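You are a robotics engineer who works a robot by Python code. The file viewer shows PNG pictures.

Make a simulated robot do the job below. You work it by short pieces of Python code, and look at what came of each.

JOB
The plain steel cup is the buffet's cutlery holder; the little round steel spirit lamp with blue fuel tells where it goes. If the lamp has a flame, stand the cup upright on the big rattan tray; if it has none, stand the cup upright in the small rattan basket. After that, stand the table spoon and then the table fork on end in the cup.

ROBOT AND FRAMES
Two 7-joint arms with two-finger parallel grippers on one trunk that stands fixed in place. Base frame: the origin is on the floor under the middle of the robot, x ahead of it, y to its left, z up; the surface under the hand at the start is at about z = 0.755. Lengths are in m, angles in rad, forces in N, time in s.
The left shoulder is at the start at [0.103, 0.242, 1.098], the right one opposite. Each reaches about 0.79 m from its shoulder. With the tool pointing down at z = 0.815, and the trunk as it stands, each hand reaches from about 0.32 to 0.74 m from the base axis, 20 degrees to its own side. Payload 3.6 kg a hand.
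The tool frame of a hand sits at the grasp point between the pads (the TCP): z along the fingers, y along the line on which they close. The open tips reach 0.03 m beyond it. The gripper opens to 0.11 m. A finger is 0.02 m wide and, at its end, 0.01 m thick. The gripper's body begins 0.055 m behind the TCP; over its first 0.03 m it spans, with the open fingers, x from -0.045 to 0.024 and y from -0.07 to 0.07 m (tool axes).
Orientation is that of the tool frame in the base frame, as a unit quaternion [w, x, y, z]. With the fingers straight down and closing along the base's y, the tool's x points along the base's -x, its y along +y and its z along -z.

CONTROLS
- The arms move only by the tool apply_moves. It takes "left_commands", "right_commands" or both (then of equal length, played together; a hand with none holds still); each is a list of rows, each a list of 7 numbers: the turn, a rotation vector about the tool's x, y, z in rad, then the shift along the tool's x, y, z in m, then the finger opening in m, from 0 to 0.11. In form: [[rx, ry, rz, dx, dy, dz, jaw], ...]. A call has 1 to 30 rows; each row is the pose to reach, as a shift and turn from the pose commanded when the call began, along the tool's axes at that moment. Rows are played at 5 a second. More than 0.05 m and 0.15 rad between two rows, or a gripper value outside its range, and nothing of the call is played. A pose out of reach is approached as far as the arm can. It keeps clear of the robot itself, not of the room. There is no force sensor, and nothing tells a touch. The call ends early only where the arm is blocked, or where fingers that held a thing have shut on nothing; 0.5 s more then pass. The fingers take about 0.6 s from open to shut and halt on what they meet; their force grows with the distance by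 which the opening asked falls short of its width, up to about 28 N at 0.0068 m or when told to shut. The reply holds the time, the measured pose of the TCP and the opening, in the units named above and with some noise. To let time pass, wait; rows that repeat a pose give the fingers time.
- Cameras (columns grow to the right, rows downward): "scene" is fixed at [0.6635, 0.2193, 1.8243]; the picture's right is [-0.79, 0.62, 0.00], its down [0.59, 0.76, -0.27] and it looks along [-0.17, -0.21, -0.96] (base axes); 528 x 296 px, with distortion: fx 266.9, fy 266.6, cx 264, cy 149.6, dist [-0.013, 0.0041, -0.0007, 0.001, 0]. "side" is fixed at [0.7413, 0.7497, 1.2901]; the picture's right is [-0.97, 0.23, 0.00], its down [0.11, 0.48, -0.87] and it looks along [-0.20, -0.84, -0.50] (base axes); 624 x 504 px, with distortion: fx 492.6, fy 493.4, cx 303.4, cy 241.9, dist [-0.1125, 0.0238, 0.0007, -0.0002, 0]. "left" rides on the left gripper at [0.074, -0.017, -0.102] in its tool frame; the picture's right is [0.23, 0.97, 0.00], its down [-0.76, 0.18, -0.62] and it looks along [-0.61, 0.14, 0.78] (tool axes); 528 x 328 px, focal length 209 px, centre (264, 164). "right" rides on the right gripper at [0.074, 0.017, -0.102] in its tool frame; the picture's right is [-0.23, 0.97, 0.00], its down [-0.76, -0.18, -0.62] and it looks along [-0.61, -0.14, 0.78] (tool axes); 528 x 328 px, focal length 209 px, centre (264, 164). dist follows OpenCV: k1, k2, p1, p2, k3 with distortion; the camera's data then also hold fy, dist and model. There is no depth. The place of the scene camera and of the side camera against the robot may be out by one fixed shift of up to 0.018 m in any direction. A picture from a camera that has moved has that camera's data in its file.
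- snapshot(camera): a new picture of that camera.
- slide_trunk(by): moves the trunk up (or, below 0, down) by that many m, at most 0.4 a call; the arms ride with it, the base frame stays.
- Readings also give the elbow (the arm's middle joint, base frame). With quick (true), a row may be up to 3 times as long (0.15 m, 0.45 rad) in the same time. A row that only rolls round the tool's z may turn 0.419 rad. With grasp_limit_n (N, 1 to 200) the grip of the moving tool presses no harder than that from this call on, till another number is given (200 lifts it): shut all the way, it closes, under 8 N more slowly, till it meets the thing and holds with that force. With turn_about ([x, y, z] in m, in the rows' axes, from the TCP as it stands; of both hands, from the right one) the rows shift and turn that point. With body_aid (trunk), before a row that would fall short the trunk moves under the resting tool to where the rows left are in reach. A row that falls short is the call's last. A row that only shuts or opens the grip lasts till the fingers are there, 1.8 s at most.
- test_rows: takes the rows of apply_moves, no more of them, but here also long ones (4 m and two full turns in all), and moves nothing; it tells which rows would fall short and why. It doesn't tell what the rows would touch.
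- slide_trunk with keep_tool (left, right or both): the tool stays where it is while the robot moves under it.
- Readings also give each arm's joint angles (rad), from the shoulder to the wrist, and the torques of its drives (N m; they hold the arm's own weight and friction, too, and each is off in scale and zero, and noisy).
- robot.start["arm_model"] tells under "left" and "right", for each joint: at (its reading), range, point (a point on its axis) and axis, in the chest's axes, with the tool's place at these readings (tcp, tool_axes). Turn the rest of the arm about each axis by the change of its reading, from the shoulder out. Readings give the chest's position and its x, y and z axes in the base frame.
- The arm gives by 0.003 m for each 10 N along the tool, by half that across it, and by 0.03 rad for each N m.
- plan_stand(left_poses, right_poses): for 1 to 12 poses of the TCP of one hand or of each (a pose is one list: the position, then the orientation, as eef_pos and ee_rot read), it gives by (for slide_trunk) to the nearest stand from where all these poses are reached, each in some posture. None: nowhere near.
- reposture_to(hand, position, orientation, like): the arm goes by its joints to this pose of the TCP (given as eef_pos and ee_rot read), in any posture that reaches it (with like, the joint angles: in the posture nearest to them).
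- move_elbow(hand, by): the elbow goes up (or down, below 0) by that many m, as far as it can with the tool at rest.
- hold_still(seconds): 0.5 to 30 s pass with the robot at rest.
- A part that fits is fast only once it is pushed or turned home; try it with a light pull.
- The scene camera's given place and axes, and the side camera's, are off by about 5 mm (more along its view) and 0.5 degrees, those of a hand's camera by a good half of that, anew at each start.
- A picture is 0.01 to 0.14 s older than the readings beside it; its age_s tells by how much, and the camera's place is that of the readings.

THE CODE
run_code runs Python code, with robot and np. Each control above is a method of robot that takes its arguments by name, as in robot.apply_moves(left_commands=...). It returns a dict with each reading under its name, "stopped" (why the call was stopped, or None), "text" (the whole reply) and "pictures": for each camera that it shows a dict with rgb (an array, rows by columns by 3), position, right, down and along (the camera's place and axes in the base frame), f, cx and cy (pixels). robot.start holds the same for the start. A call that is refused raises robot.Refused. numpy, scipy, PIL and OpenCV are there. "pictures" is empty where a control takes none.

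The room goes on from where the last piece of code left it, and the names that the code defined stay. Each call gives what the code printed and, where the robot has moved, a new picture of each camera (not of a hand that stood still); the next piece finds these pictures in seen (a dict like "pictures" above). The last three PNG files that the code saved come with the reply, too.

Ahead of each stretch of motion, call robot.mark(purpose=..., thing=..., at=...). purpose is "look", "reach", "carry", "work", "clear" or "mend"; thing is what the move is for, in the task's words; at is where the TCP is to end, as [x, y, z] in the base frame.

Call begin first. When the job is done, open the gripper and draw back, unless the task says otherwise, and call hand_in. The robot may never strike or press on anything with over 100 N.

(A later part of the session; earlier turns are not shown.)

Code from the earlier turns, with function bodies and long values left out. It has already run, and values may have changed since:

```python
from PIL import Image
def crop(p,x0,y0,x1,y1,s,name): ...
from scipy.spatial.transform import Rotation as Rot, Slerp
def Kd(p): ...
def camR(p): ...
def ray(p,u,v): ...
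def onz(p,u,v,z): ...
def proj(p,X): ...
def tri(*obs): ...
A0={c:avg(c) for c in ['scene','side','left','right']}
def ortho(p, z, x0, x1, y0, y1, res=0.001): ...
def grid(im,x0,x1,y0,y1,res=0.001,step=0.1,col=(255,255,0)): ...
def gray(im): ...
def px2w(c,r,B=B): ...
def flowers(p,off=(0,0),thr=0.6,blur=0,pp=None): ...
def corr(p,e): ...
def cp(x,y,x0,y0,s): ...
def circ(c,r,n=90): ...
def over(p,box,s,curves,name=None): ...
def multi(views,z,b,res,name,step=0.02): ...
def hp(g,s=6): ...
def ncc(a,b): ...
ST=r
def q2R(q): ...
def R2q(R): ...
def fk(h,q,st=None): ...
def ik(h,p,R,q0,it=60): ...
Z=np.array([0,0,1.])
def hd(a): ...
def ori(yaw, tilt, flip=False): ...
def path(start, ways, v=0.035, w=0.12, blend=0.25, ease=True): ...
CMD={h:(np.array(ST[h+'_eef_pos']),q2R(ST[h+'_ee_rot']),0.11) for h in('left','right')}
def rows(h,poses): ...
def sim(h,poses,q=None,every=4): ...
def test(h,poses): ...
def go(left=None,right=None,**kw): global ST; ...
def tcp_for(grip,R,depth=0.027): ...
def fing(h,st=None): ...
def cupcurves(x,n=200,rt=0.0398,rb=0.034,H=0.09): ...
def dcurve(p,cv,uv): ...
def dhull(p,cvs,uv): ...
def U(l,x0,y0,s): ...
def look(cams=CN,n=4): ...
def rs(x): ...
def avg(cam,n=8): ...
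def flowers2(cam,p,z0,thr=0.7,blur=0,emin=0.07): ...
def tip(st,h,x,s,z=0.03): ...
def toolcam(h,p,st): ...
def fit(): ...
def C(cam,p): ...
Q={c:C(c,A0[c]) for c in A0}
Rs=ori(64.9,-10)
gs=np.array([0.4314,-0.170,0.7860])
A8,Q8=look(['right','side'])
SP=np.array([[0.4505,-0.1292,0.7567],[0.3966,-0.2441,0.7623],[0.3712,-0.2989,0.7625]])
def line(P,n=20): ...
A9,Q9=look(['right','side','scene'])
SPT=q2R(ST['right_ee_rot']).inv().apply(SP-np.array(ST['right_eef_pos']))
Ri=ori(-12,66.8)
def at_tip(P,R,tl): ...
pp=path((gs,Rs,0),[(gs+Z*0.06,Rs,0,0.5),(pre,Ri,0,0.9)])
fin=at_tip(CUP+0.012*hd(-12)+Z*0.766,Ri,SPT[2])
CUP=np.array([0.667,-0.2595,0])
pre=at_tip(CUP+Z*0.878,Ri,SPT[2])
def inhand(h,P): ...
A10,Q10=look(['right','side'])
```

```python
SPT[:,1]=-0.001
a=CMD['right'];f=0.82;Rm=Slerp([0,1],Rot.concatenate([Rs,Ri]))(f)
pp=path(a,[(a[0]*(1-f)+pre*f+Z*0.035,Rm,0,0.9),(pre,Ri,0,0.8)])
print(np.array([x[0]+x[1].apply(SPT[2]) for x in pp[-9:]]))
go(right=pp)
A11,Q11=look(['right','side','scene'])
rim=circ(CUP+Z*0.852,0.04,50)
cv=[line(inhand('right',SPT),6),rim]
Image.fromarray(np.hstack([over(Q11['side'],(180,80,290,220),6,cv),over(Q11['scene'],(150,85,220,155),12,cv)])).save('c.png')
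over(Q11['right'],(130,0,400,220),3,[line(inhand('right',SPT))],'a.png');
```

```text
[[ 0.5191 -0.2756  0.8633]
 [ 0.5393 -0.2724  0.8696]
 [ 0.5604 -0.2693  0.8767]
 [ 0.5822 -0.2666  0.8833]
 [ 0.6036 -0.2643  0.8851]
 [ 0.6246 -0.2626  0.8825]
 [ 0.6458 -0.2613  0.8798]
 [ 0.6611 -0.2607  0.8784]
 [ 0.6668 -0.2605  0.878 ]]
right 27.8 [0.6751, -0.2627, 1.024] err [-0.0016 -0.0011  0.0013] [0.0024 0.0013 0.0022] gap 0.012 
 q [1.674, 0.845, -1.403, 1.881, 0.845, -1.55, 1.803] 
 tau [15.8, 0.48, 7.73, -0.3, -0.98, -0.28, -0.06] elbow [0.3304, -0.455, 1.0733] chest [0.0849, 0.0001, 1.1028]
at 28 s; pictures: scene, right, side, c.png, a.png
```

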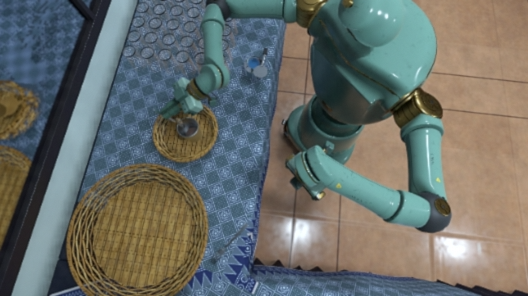

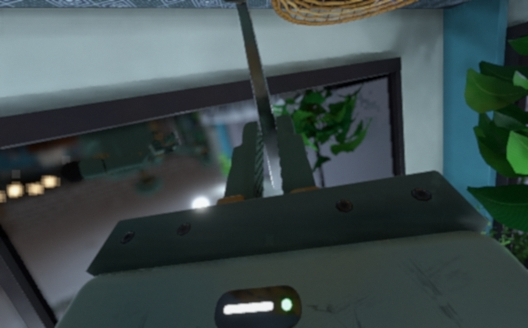

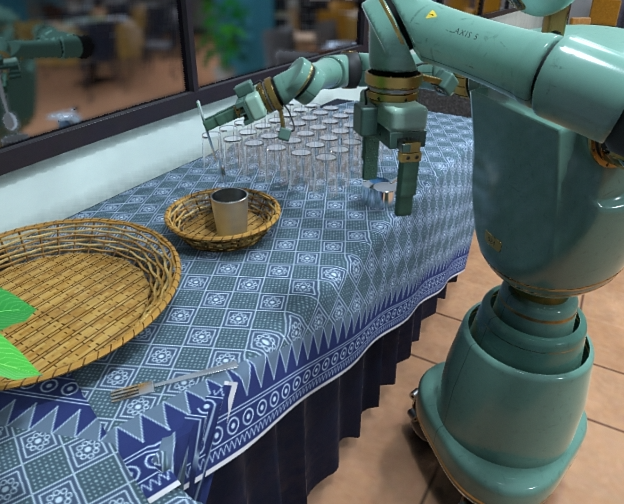

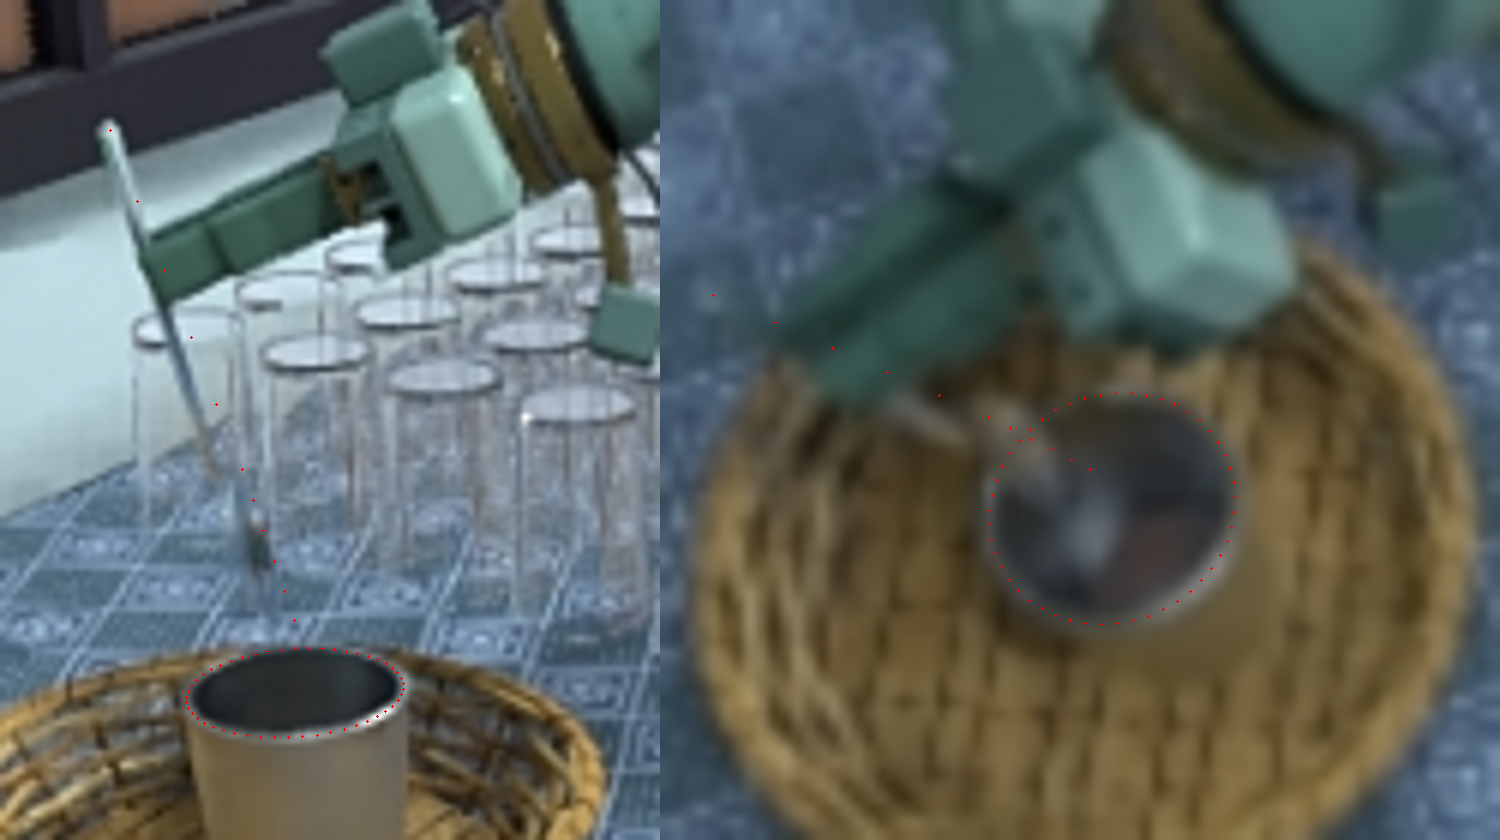

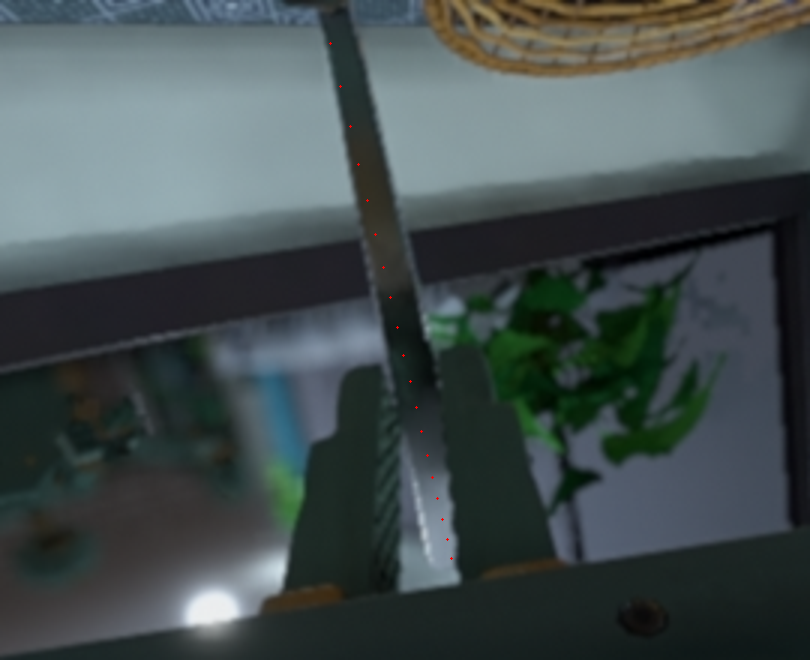

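```python
def dif(p,p0,k=3):
    q=dict(p);q['rgb']=np.clip(128+k*(p['rgb'].astype(float)-p0['rgb']),0,255).astype(np.uint8);return q
Image.fromarray(np.hstack([over(dif(Q11['side'],A9['side']),(190,120,260,200),10,cv),over(dif(Q11['scene'],A9['scene']),(165,108,205,148),20,cv)])).save('c.png')
def onplane(p,uv,h,y=0):
    o,r=ray(p,*uv);R=q2R(ST[h+'_ee_rot']);o=R.inv().apply(o-np.array(ST[h+'_eef_pos']));r=R.inv().apply(r);return o+r*(y-o[1])/r[1]
```

```text
at 28 s; pictures: c.png
```

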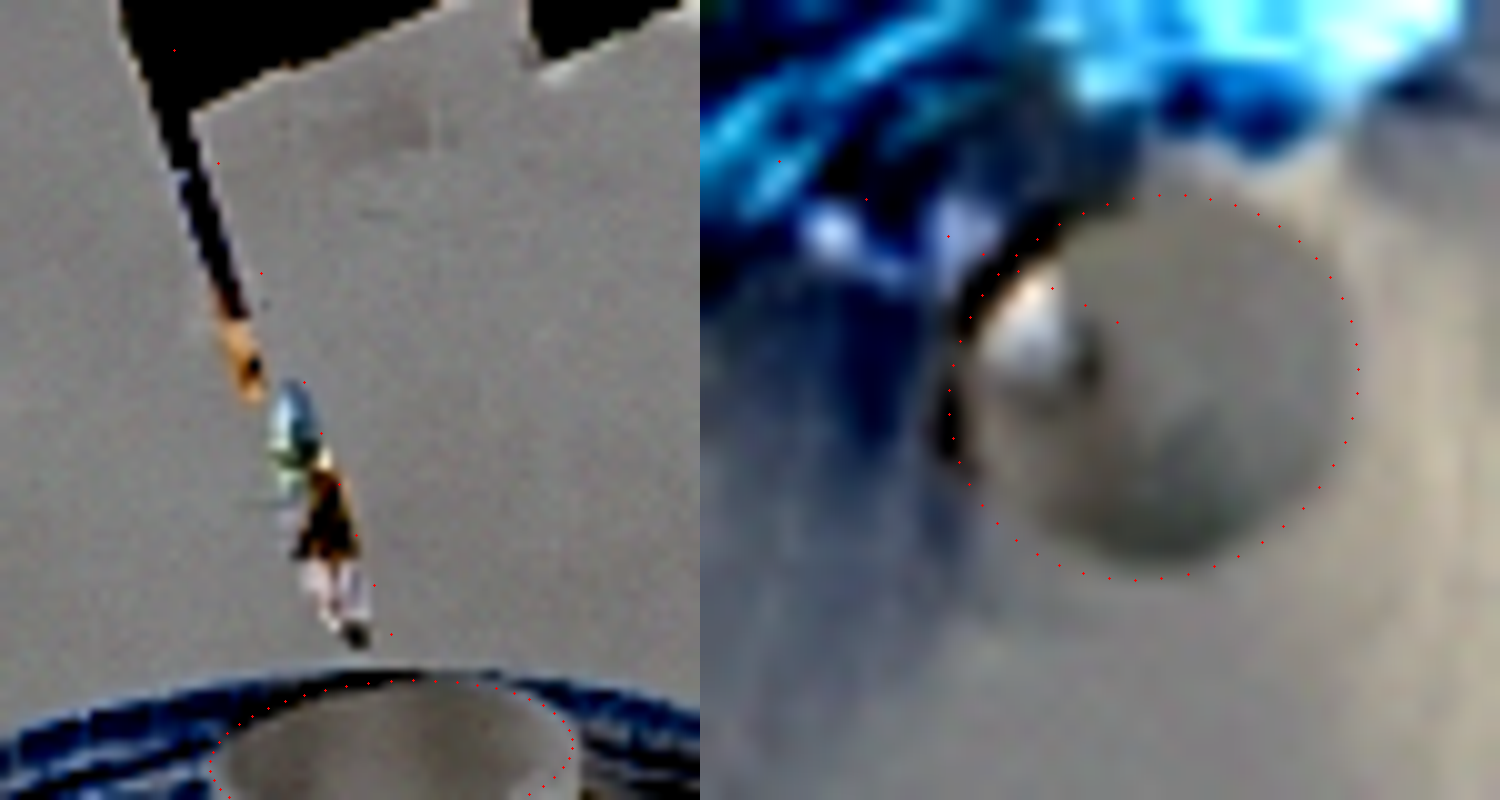

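```python
tl=onplane(Q11['side'],cp(362,645,190,120,10),'right');nk=onplane(Q11['side'],cp(228,300,190,120,10),'right');print(tl,nk)
fin=at_tip(CUP+0.007*hd(-12)+Z*0.765,Ri,tl);print(fin,fin+Ri.apply(nk)-CUP)
robot.mark(purpose='carry',thing='table spoon',at=fin.tolist())
go(right=path(CMD['right'],[(fin+Z*0.018,Ri,0,0.55),(fin,Ri,0,0.17)]))
A12,Q12=look(['right','side','scene'])
cv=[line(inhand('right',np.array([SPT[0],nk,tl])),6),rim]
Image.fromarray(np.hstack([over(Q12['side'],(180,120,290,260),6,cv),over(Q12['scene'],(150,85,220,155),12,cv)])).save('c.png')
Image.fromarray(np.hstack([over(Q11['right'],(180,0,350,220),3,[]),over(Q12['right'],(180,0,350,220),3,[])])).save('a.png')
```

```text
[0.1362 0.     0.0545] [0.0542 0.     0.0436]
[ 0.6774 -0.2617  0.9117] [ 0.0287 -0.0061  0.8447]
right 30.1 [0.6752, -0.2622, 0.9121] err [-0.0022 -0.0005  0.0004] [0.0024 0.0013 0.0022] gap 0.012 
 q [1.497, 0.822, -1.517, 1.812, 0.548, -1.407, 1.937] 
 tau [15.4, 2.22, 7.17, 0.58, -0.95, -0.21, -0.09] elbow [0.3247, -0.4495, 1.0288] chest [0.0857, 0.0002, 1.1027]
at 30 s; pictures: scene, right, side, c.png, a.png
```

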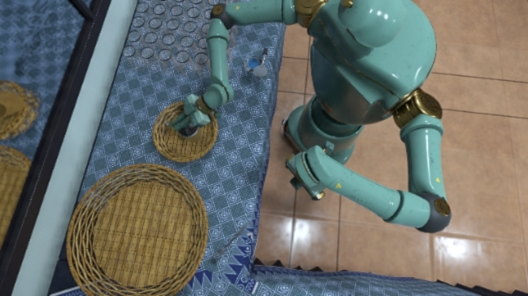

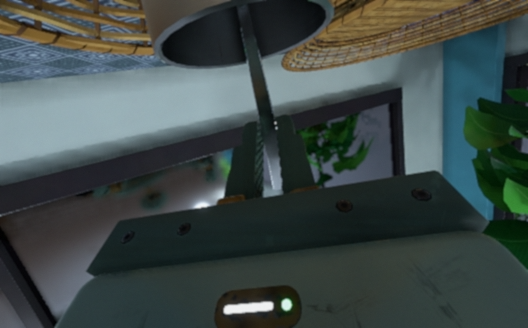

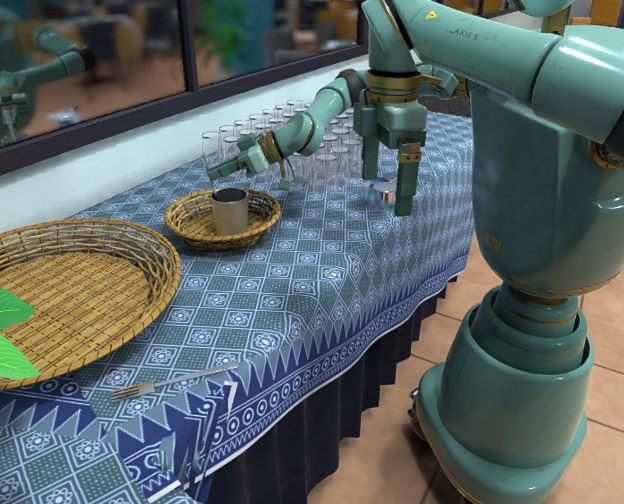

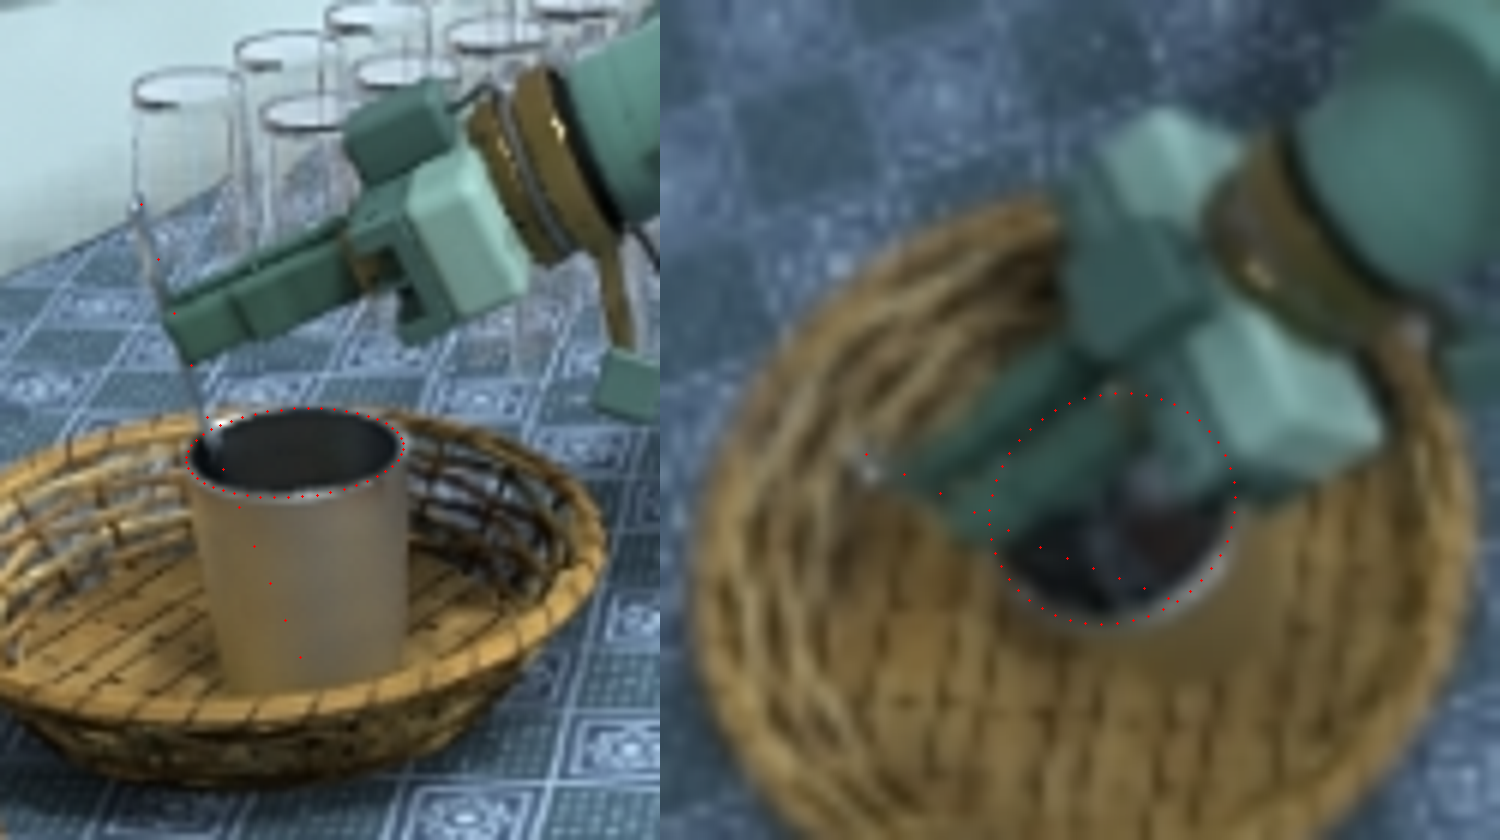

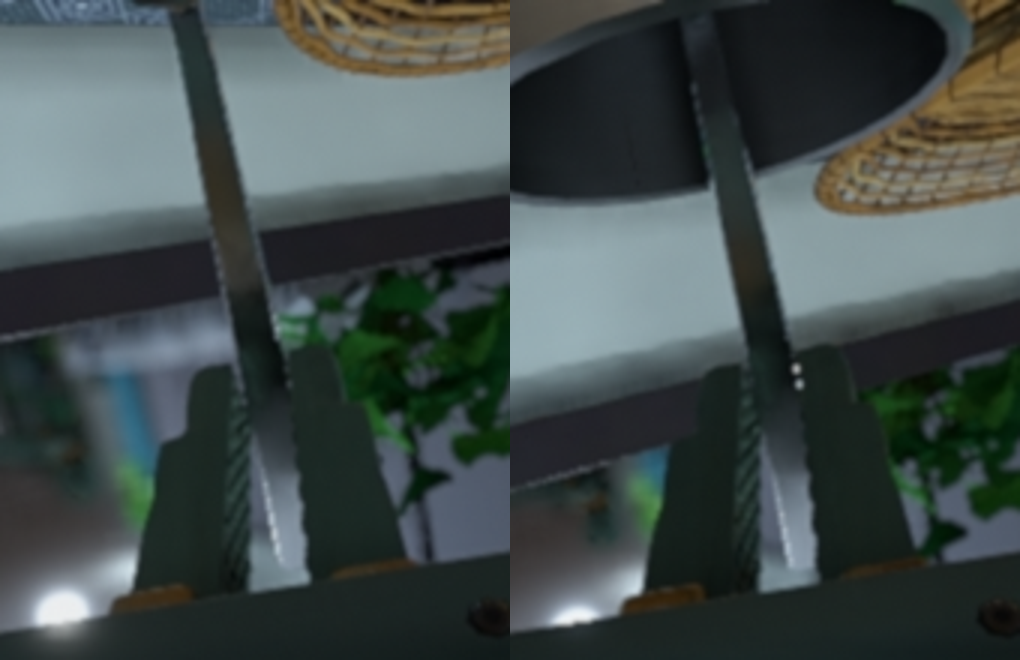

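```python
park=np.array([0.49,-0.37,1.08]);Rk=ori(-12,25)
pp=path((fin,Ri,0.04),[(fin-0.05*Ri.apply(Z)+Z*0.01,Ri,0.05,0.6),(park,Rk,0.06,0.9)])
test('right',pp)
robot.mark(purpose='clear',thing='table spoon',at=park.tolist())
go(right=[(fin,Ri,0.02),(fin,Ri,0.04)]+pp)
A13,Q13=look(['side','scene'])
Image.fromarray(np.hstack([over(Q13['side'],(180,120,290,260),6,cv),over(Q13['scene'],(150,85,220,155),12,cv)])).save('c.png')
multi([Q13['side'],Q['left'],Q13['scene']],0.757,(0.67,0.92,0.12,0.25),0.0003,'b.png')
```

```text
every row is in reach
right 33.8 [0.4899, -0.3705, 1.0803] err [-0.0001 -0.0005  0.0003] [ 0.0047 -0.0039  0.0013] gap 0.0587 
 q [2.039, 1.276, -1.292, 2.053, 2.248, -2.154, 1.702] 
 tau [10.73, -1.93, 5.96, -2.58, -0.23, -0.1, 0.02] elbow [0.2178, -0.5319, 1.1331] chest [0.0857, 0.0003, 1.102]
at 34 s; pictures: scene, right, side, c.png, b.png
```

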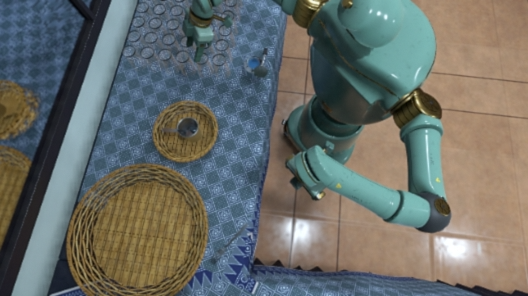

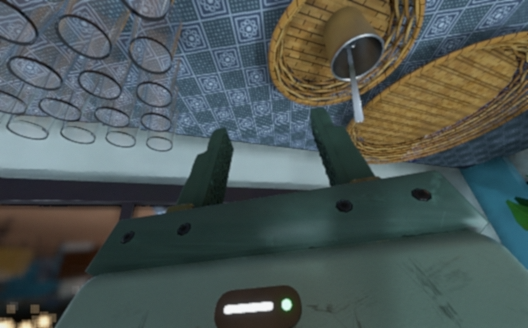

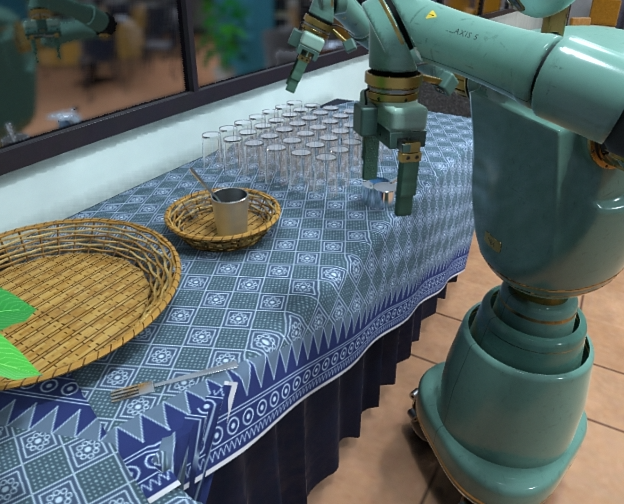

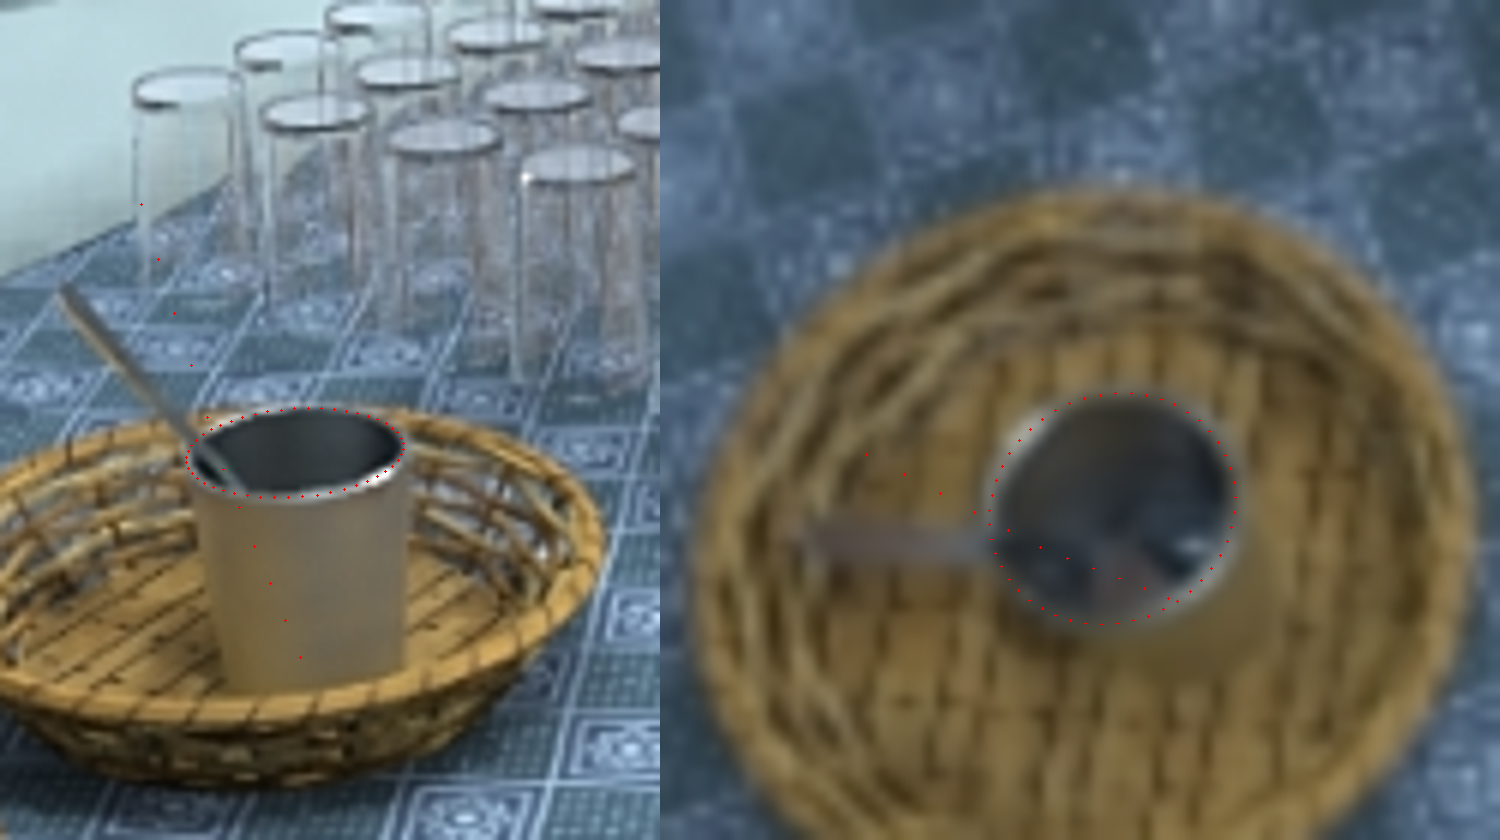

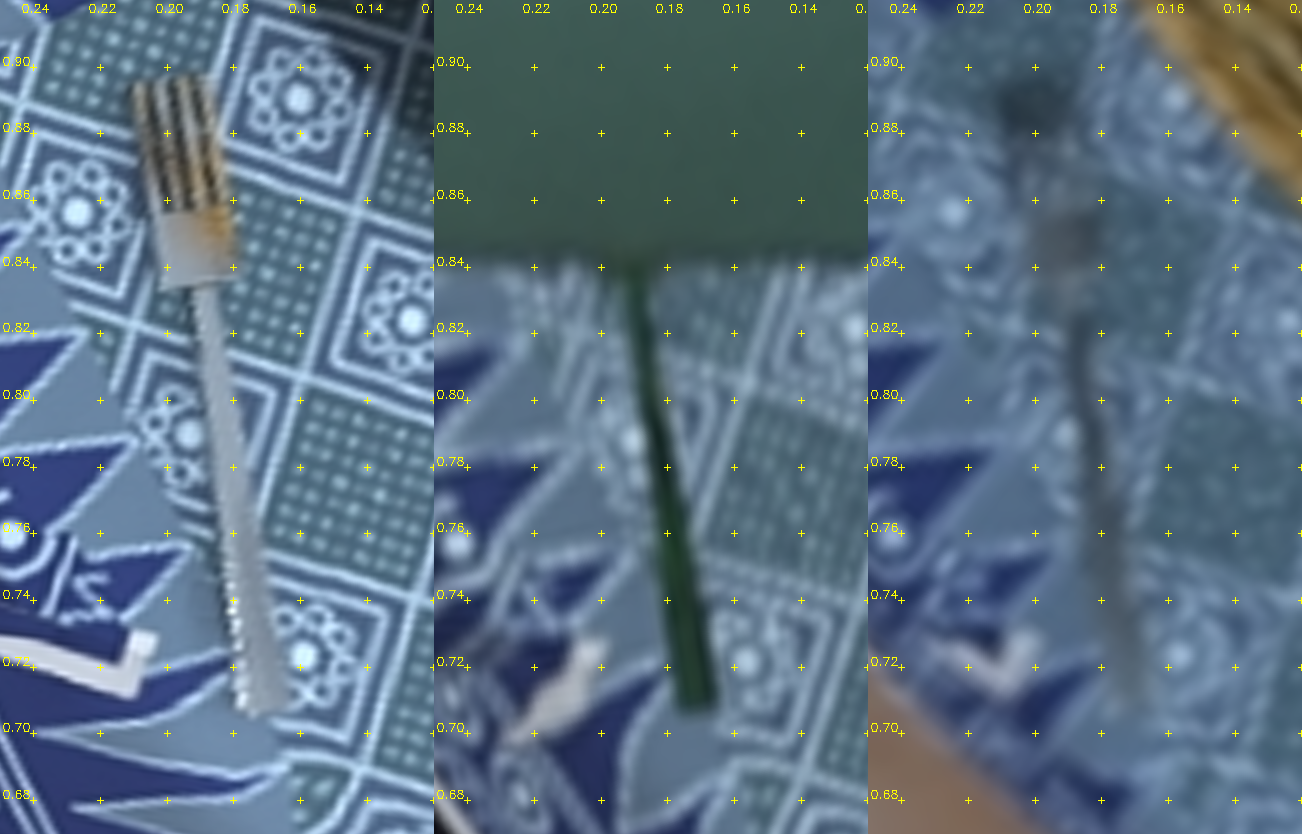

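```python
A13,Q13=look(['side','scene','right'])
e,_=tri((Q13['side'],*cp(66,288,180,120,6)),(Q13['scene'],*cp(795-660,540,150,85,12)),(Q13['right'],359.5,122));print(e,_)
k=onz(Q13['scene'],*cp(995-660,548,150,85,12),0.853);d=(e-k)/np.linalg.norm(e-k)
print(k,np.degrees(np.arccos(d[2])),np.degrees(np.arctan2(d[1],d[0])),e-0.187*d-CUP)
over(Q13['right'],(300,0,410,130),7,[rim],'a.png')
FP=np.array([[0.7065,0.1712,0.757],[0.835,0.1895,0.757],[0.896,0.199,0.758]])
for a in(15,20,25):
  for gx in (0.035,0.05):
    Rf=ori(8.2,a,True);G=FP[0]+gx*hd(8.2);gf=tcp_for(G,Rf,0.029)
    pf=path(CMD['left'],[(np.array([0.62,0.175,0.95]),ori(-85,0),.06),(gf+Z*0.055,Rf,.04),(gf,Rf,.04)])
    print(a,gx,gf);sim('left',pf,every=100);test('left',pf)
```

```text
[ 0.7453 -0.276   0.9186] [0.0025, 0.0027, 0.0007]
[ 0.7048 -0.2706  0.853 ] 31.944782634752617 -7.553460059670091 [-0.0198 -0.0035  0.7599]
15 0.035 [0.7337 0.1751 0.785 ]
28 [0.734 0.175 0.785] [ 1.48  0.04 -0.99  0.41  1.24 -1.47 -2.25] e0.0000 dq0.05 el [0.41 0.23 1.01] wr [0.69 0.17 0.97]
every row is in reach
15 0.05 [0.7486 0.1773 0.785 ]
26 [0.748 0.177 0.818] [ 1.57 -0.01 -0.96  0.27  1.25 -1.48 -2.31] e0.0042 dq0.13 el [0.41 0.21 1.04] wr [0.69 0.17 1.  ]
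27 [0.749 0.177 0.794] [ 1.53 -0.01 -0.95  0.27  1.2  -1.43 -2.33] e0.0084 dq0.05 el [0.41 0.21 1.03] wr [0.69 0.17 0.98]
28 [0.749 0.177 0.785] [ 1.51 -0.02 -0.93  0.27  1.17 -1.41 -2.34] e0.0102 dq0.03 el [0.41 0.21 1.02] wr [0.69 0.17 0.97]
left hand would fall short: row 27, 28, 29 (row 27: the arm is stretched; short by 0.011 m and 0.017 rad; the last pose is in reach with the trunk moved by -0.1 m; with body_aid the robot looks for a place from which the rows are in reach)
20 0.035 [0.7313 0.1748 0.7843]
28 [0.731 0.175 0.784] [ 1.4   0.16 -1.02  0.7   1.18 -1.49 -2.09] e0.0000 dq0.03 el [0.4  0.27 0.99] wr [0.67 0.17 0.96]
every row is in reach
20 0.05 [0.7462 0.1769 0.7843]
28 [0.746 0.177 0.784] [ 1.46  0.06 -1.03  0.46  1.19 -1.38 -2.24] e0.0000 dq0.05 el [0.4  0.24 1.01] wr [0.68 0.17 0.96]
every row is in reach
25 0.035 [0.729  0.1744 0.7833]
28 [0.729 0.174 0.783] [ 1.35  0.22 -1.05  0.87  1.11 -1.46 -2.  ] e0.0000 dq0.03 el [0.39 0.29 0.97] wr [0.65 0.16 0.96]
every row is in reach
25 0.05 [0.7439 0.1766 0.7833]
28 [0.744 0.177 0.783] [ 1.39  0.17 -1.06  0.71  1.12 -1.38 -2.1 ] e0.0000 dq0.03 el [0.4  0.27 0.99] wr [0.66 0.17 0.96]
every row is in reach
at 34 s; pictures: scene, side, a.png
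```

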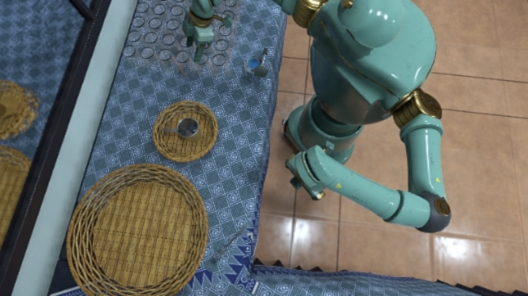

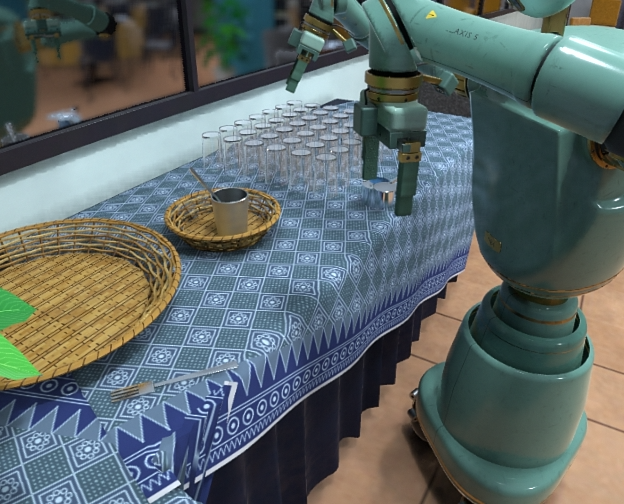

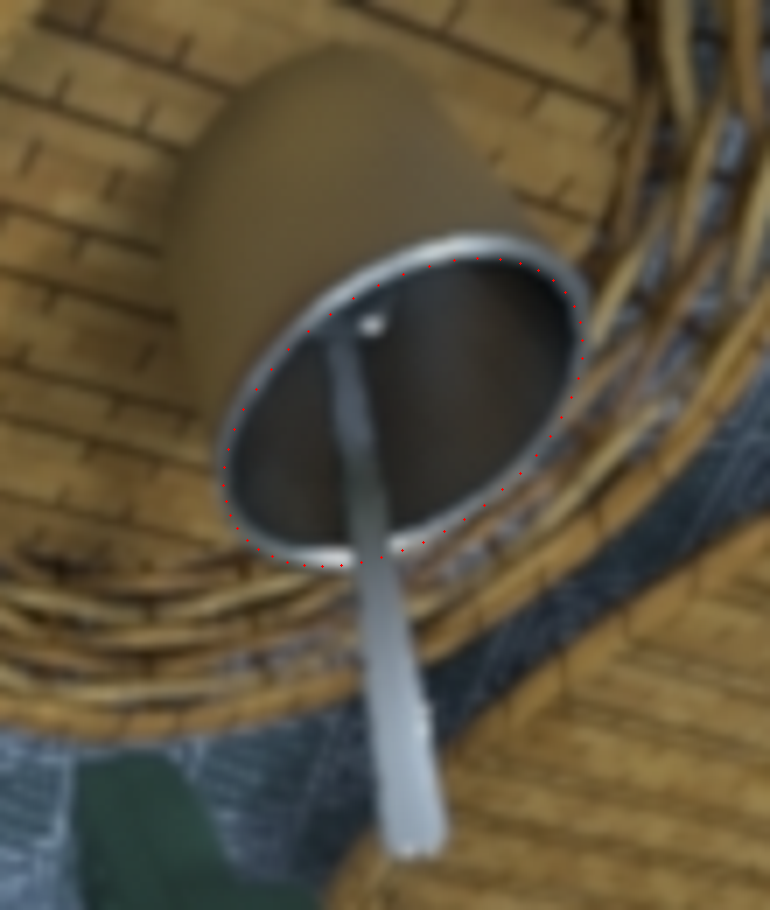

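```python
Rf=ori(8.2,21,True);G=FP[0]+0.043*hd(8.2);gf=tcp_for(G,Rf,0.029)
a=CMD['left'];top=gf+Z*0.05
pf=path(a,[(top,Rf,.04)],w=0.135)
print([np.degrees(np.arctan2(*(-x[1].apply([1,0,0]))[1::-1])).round() for x in pf[::4]])
FT=Rf.inv().apply(FP-gf);print(FT)
H=105;Rj=ori(H-180,90-21+6)
pre=at_tip(CUP+0.027*hd(H)+Z*0.878,Rj,FT[2]);fin=at_tip(CUP+0.027*hd(H)+Z*0.765,Rj,FT[2])
rest=path(pf[-1],[(gf,Rf,0),(gf+Z*0.09,Rf,0),(pre,Rj,0),(fin,Rj,0)])
sim('left',pf+rest,every=4);test('left',pf+rest)
print(np.array([x[0]+x[1].apply(FT[2]) for x in rest]))
```

```text
[np.float64(-2.0), np.float64(-29.0), np.float64(-58.0), np.float64(-88.0), np.float64(-118.0), np.float64(-148.0), np.float64(-172.0)]
[[-0.0401  0.      0.0136]
 [ 0.081   0.0002  0.0601]
 [ 0.139  -0.0005  0.0813]]
3 [0.521 0.183 1.028] [ 2.07  0.65 -1.55  1.71  2.56 -2.22  1.49] e0.0000 dq0.12 el [0.36 0.41 1.17] wr [0.52 0.17 1.22]
7 [0.565 0.182 0.989] [ 1.88  0.55 -1.42  1.58  2.38 -2.35  0.98] e0.0000 dq0.13 el [0.38 0.38 1.12] wr [0.55 0.15 1.18]
11 [0.608 0.18  0.95 ] [ 1.66  0.45 -1.22  1.45  2.1  -2.44  0.4 ] e0.0000 dq0.16 el [0.4  0.35 1.06] wr [0.58 0.14 1.13]
15 [0.652 0.179 0.911] [ 1.47  0.34 -1.01  1.3   1.68 -2.34 -0.37] e0.0000 dq0.21 el [0.4  0.32 1.01] wr [0.61 0.14 1.09]
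19 [0.696 0.177 0.873] [ 1.43  0.28 -0.98  1.11  1.37 -1.99 -1.21] e0.0000 dq0.21 el [0.4 0.3 1. ] wr [0.64 0.15 1.05]
23 [0.736 0.176 0.837] [ 1.46  0.19 -1.01  0.8   1.25 -1.63 -1.98] e0.0000 dq0.16 el [0.4  0.28 1.01] wr [0.67 0.17 1.01]
27 [0.739 0.176 0.808] [ 1.44  0.16 -1.03  0.71  1.21 -1.52 -2.08] e0.0000 dq0.01 el [0.4  0.27 1.  ] wr [0.67 0.17 0.99]
31 [0.729 0.137 0.891] [ 1.56  0.1  -0.91  0.69  1.43 -1.8  -1.84] e0.0000 dq0.07 el [0.41 0.25 1.04] wr [0.68 0.15 1.07]
35 [0.71  0.059 0.925] [ 1.67 -0.07 -0.77  0.4   1.63 -1.84 -1.59] e0.0000 dq0.07 el [0.41 0.2  1.08] wr [0.69 0.12 1.1 ]
39 [ 0.691 -0.02   0.959] [ 1.66 -0.12 -0.67  0.42  1.8  -1.78 -1.24] e0.0000 dq0.11 el [0.41 0.19 1.08] wr [0.68 0.1  1.11]
43 [ 0.672 -0.099  0.993] [ 1.53 -0.12 -0.66  0.7   1.84 -1.52 -0.85] e0.0000 dq0.09 el [0.41 0.19 1.04] wr [0.66 0.06 1.1 ]
47 [ 0.653 -0.177  1.026] [ 1.42 -0.16 -0.74  0.92  1.71 -1.05 -0.52] e0.0000 dq0.13 el [0.39 0.17 1.  ] wr [ 0.61 -0.    1.08]
51 [ 0.649 -0.192  0.93 ] [ 1.27 -0.19 -0.8   0.83  1.77 -0.83 -0.78] e0.0000 dq0.10 el [0.37 0.16 0.96] wr [ 0.6  -0.01  0.98]
52 [ 0.649 -0.192  0.92 ] [ 1.26 -0.19 -0.82  0.81  1.8  -0.82 -0.82] e0.0000 dq0.04 el [0.37 0.16 0.96] wr [ 0.6  -0.01  0.97]
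every row is in reach
[[ 0.896   0.199   0.7988]
 [ 0.896   0.199   0.7799]
 [ 0.896   0.199   0.7815]
 [ 0.896   0.199   0.8117]
 [ 0.8941  0.1961  0.8373]
 [ 0.8881  0.1876  0.8458]
 [ 0.8788  0.1746  0.8435]
 [ 0.8685  0.1603  0.8407]
 [ 0.8573  0.1446  0.8379]
 [ 0.8452  0.1276  0.8352]
 [ 0.8324  0.1092  0.8328]
 [ 0.819   0.0893  0.8307]
 [ 0.8051  0.0679  0.8293]
 [ 0.7908  0.0452  0.8285]
 [ 0.7763  0.0211  0.8285]
 [ 0.7616 -0.0043  0.8295]
 [ 0.7471 -0.031   0.8316]
 [ 0.7327 -0.0588  0.8348]
 [ 0.7186 -0.0876  0.8392]
 [ 0.7049 -0.1173  0.8449]
 [ 0.6919 -0.1477  0.852 ]
 [ 0.6795 -0.1788  0.8603]
 [ 0.6682 -0.2094  0.8688]
 [ 0.6616 -0.2286  0.8617]
 [ 0.66   -0.2334  0.834 ]
 [ 0.66   -0.2334  0.7994]
 [ 0.66   -0.2334  0.7742]
 [ 0.66   -0.2334  0.765 ]]
at 34 s; pictures: scene, side
```

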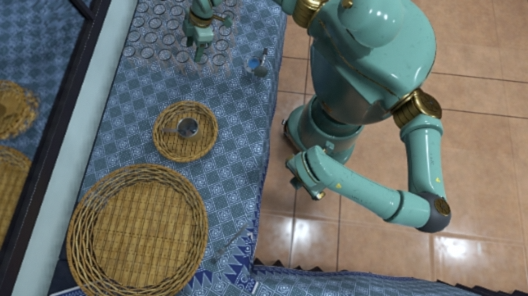

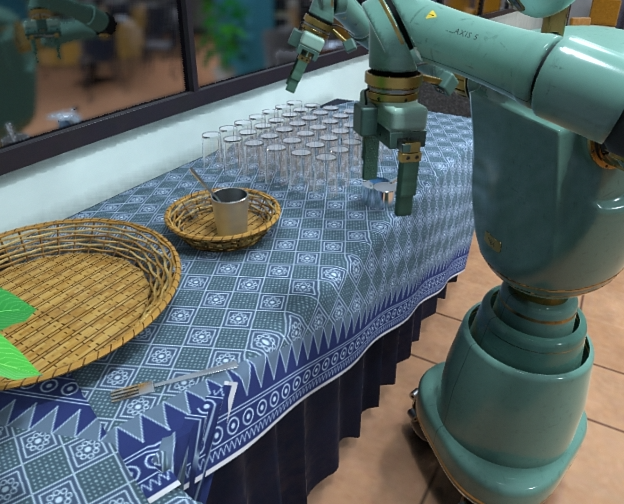

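```python
robot.mark(purpose='reach',thing='table fork',at=top.tolist())
go(left=pf)
A14,Q14=look(['left','side','scene']);ST14=ST
over(Q14['left'],(0,0,528,230),3,fing('left')+[line(FP)],'a.png');over(Q14['side'],(90,260,290,420),6,fing('left')+[line(FP)],'c.png')
Image.fromarray(np.vstack([np.hstack([over(A14['left'],(200,95,260,155),10,[]),over(A14['left'],(270,105,330,165),10,[])]),np.hstack([over(A0['left'],(140,85,200,145),10,[]),over(A0['left'],(310,115,370,175),10,[])])])).save('b.png')
```

```text
left 39.6 [0.7372, 0.1746, 0.8335] err [-0.0016 -0.0013 -0.0006] [0.0015 0.0017 0.0017] gap 0.0398 
 q [1.454, 0.176, -0.997, 0.764, 1.232, -1.607, -2.039] 
 tau [20.97, -1.46, 4.41, 3.0, -0.18, -0.03, 0.3] elbow [0.401, 0.2709, 1.0056] chest [0.0842, -0.001, 1.104]
at 40 s; pictures: scene, left, side, a.png, c.png, b.png
```

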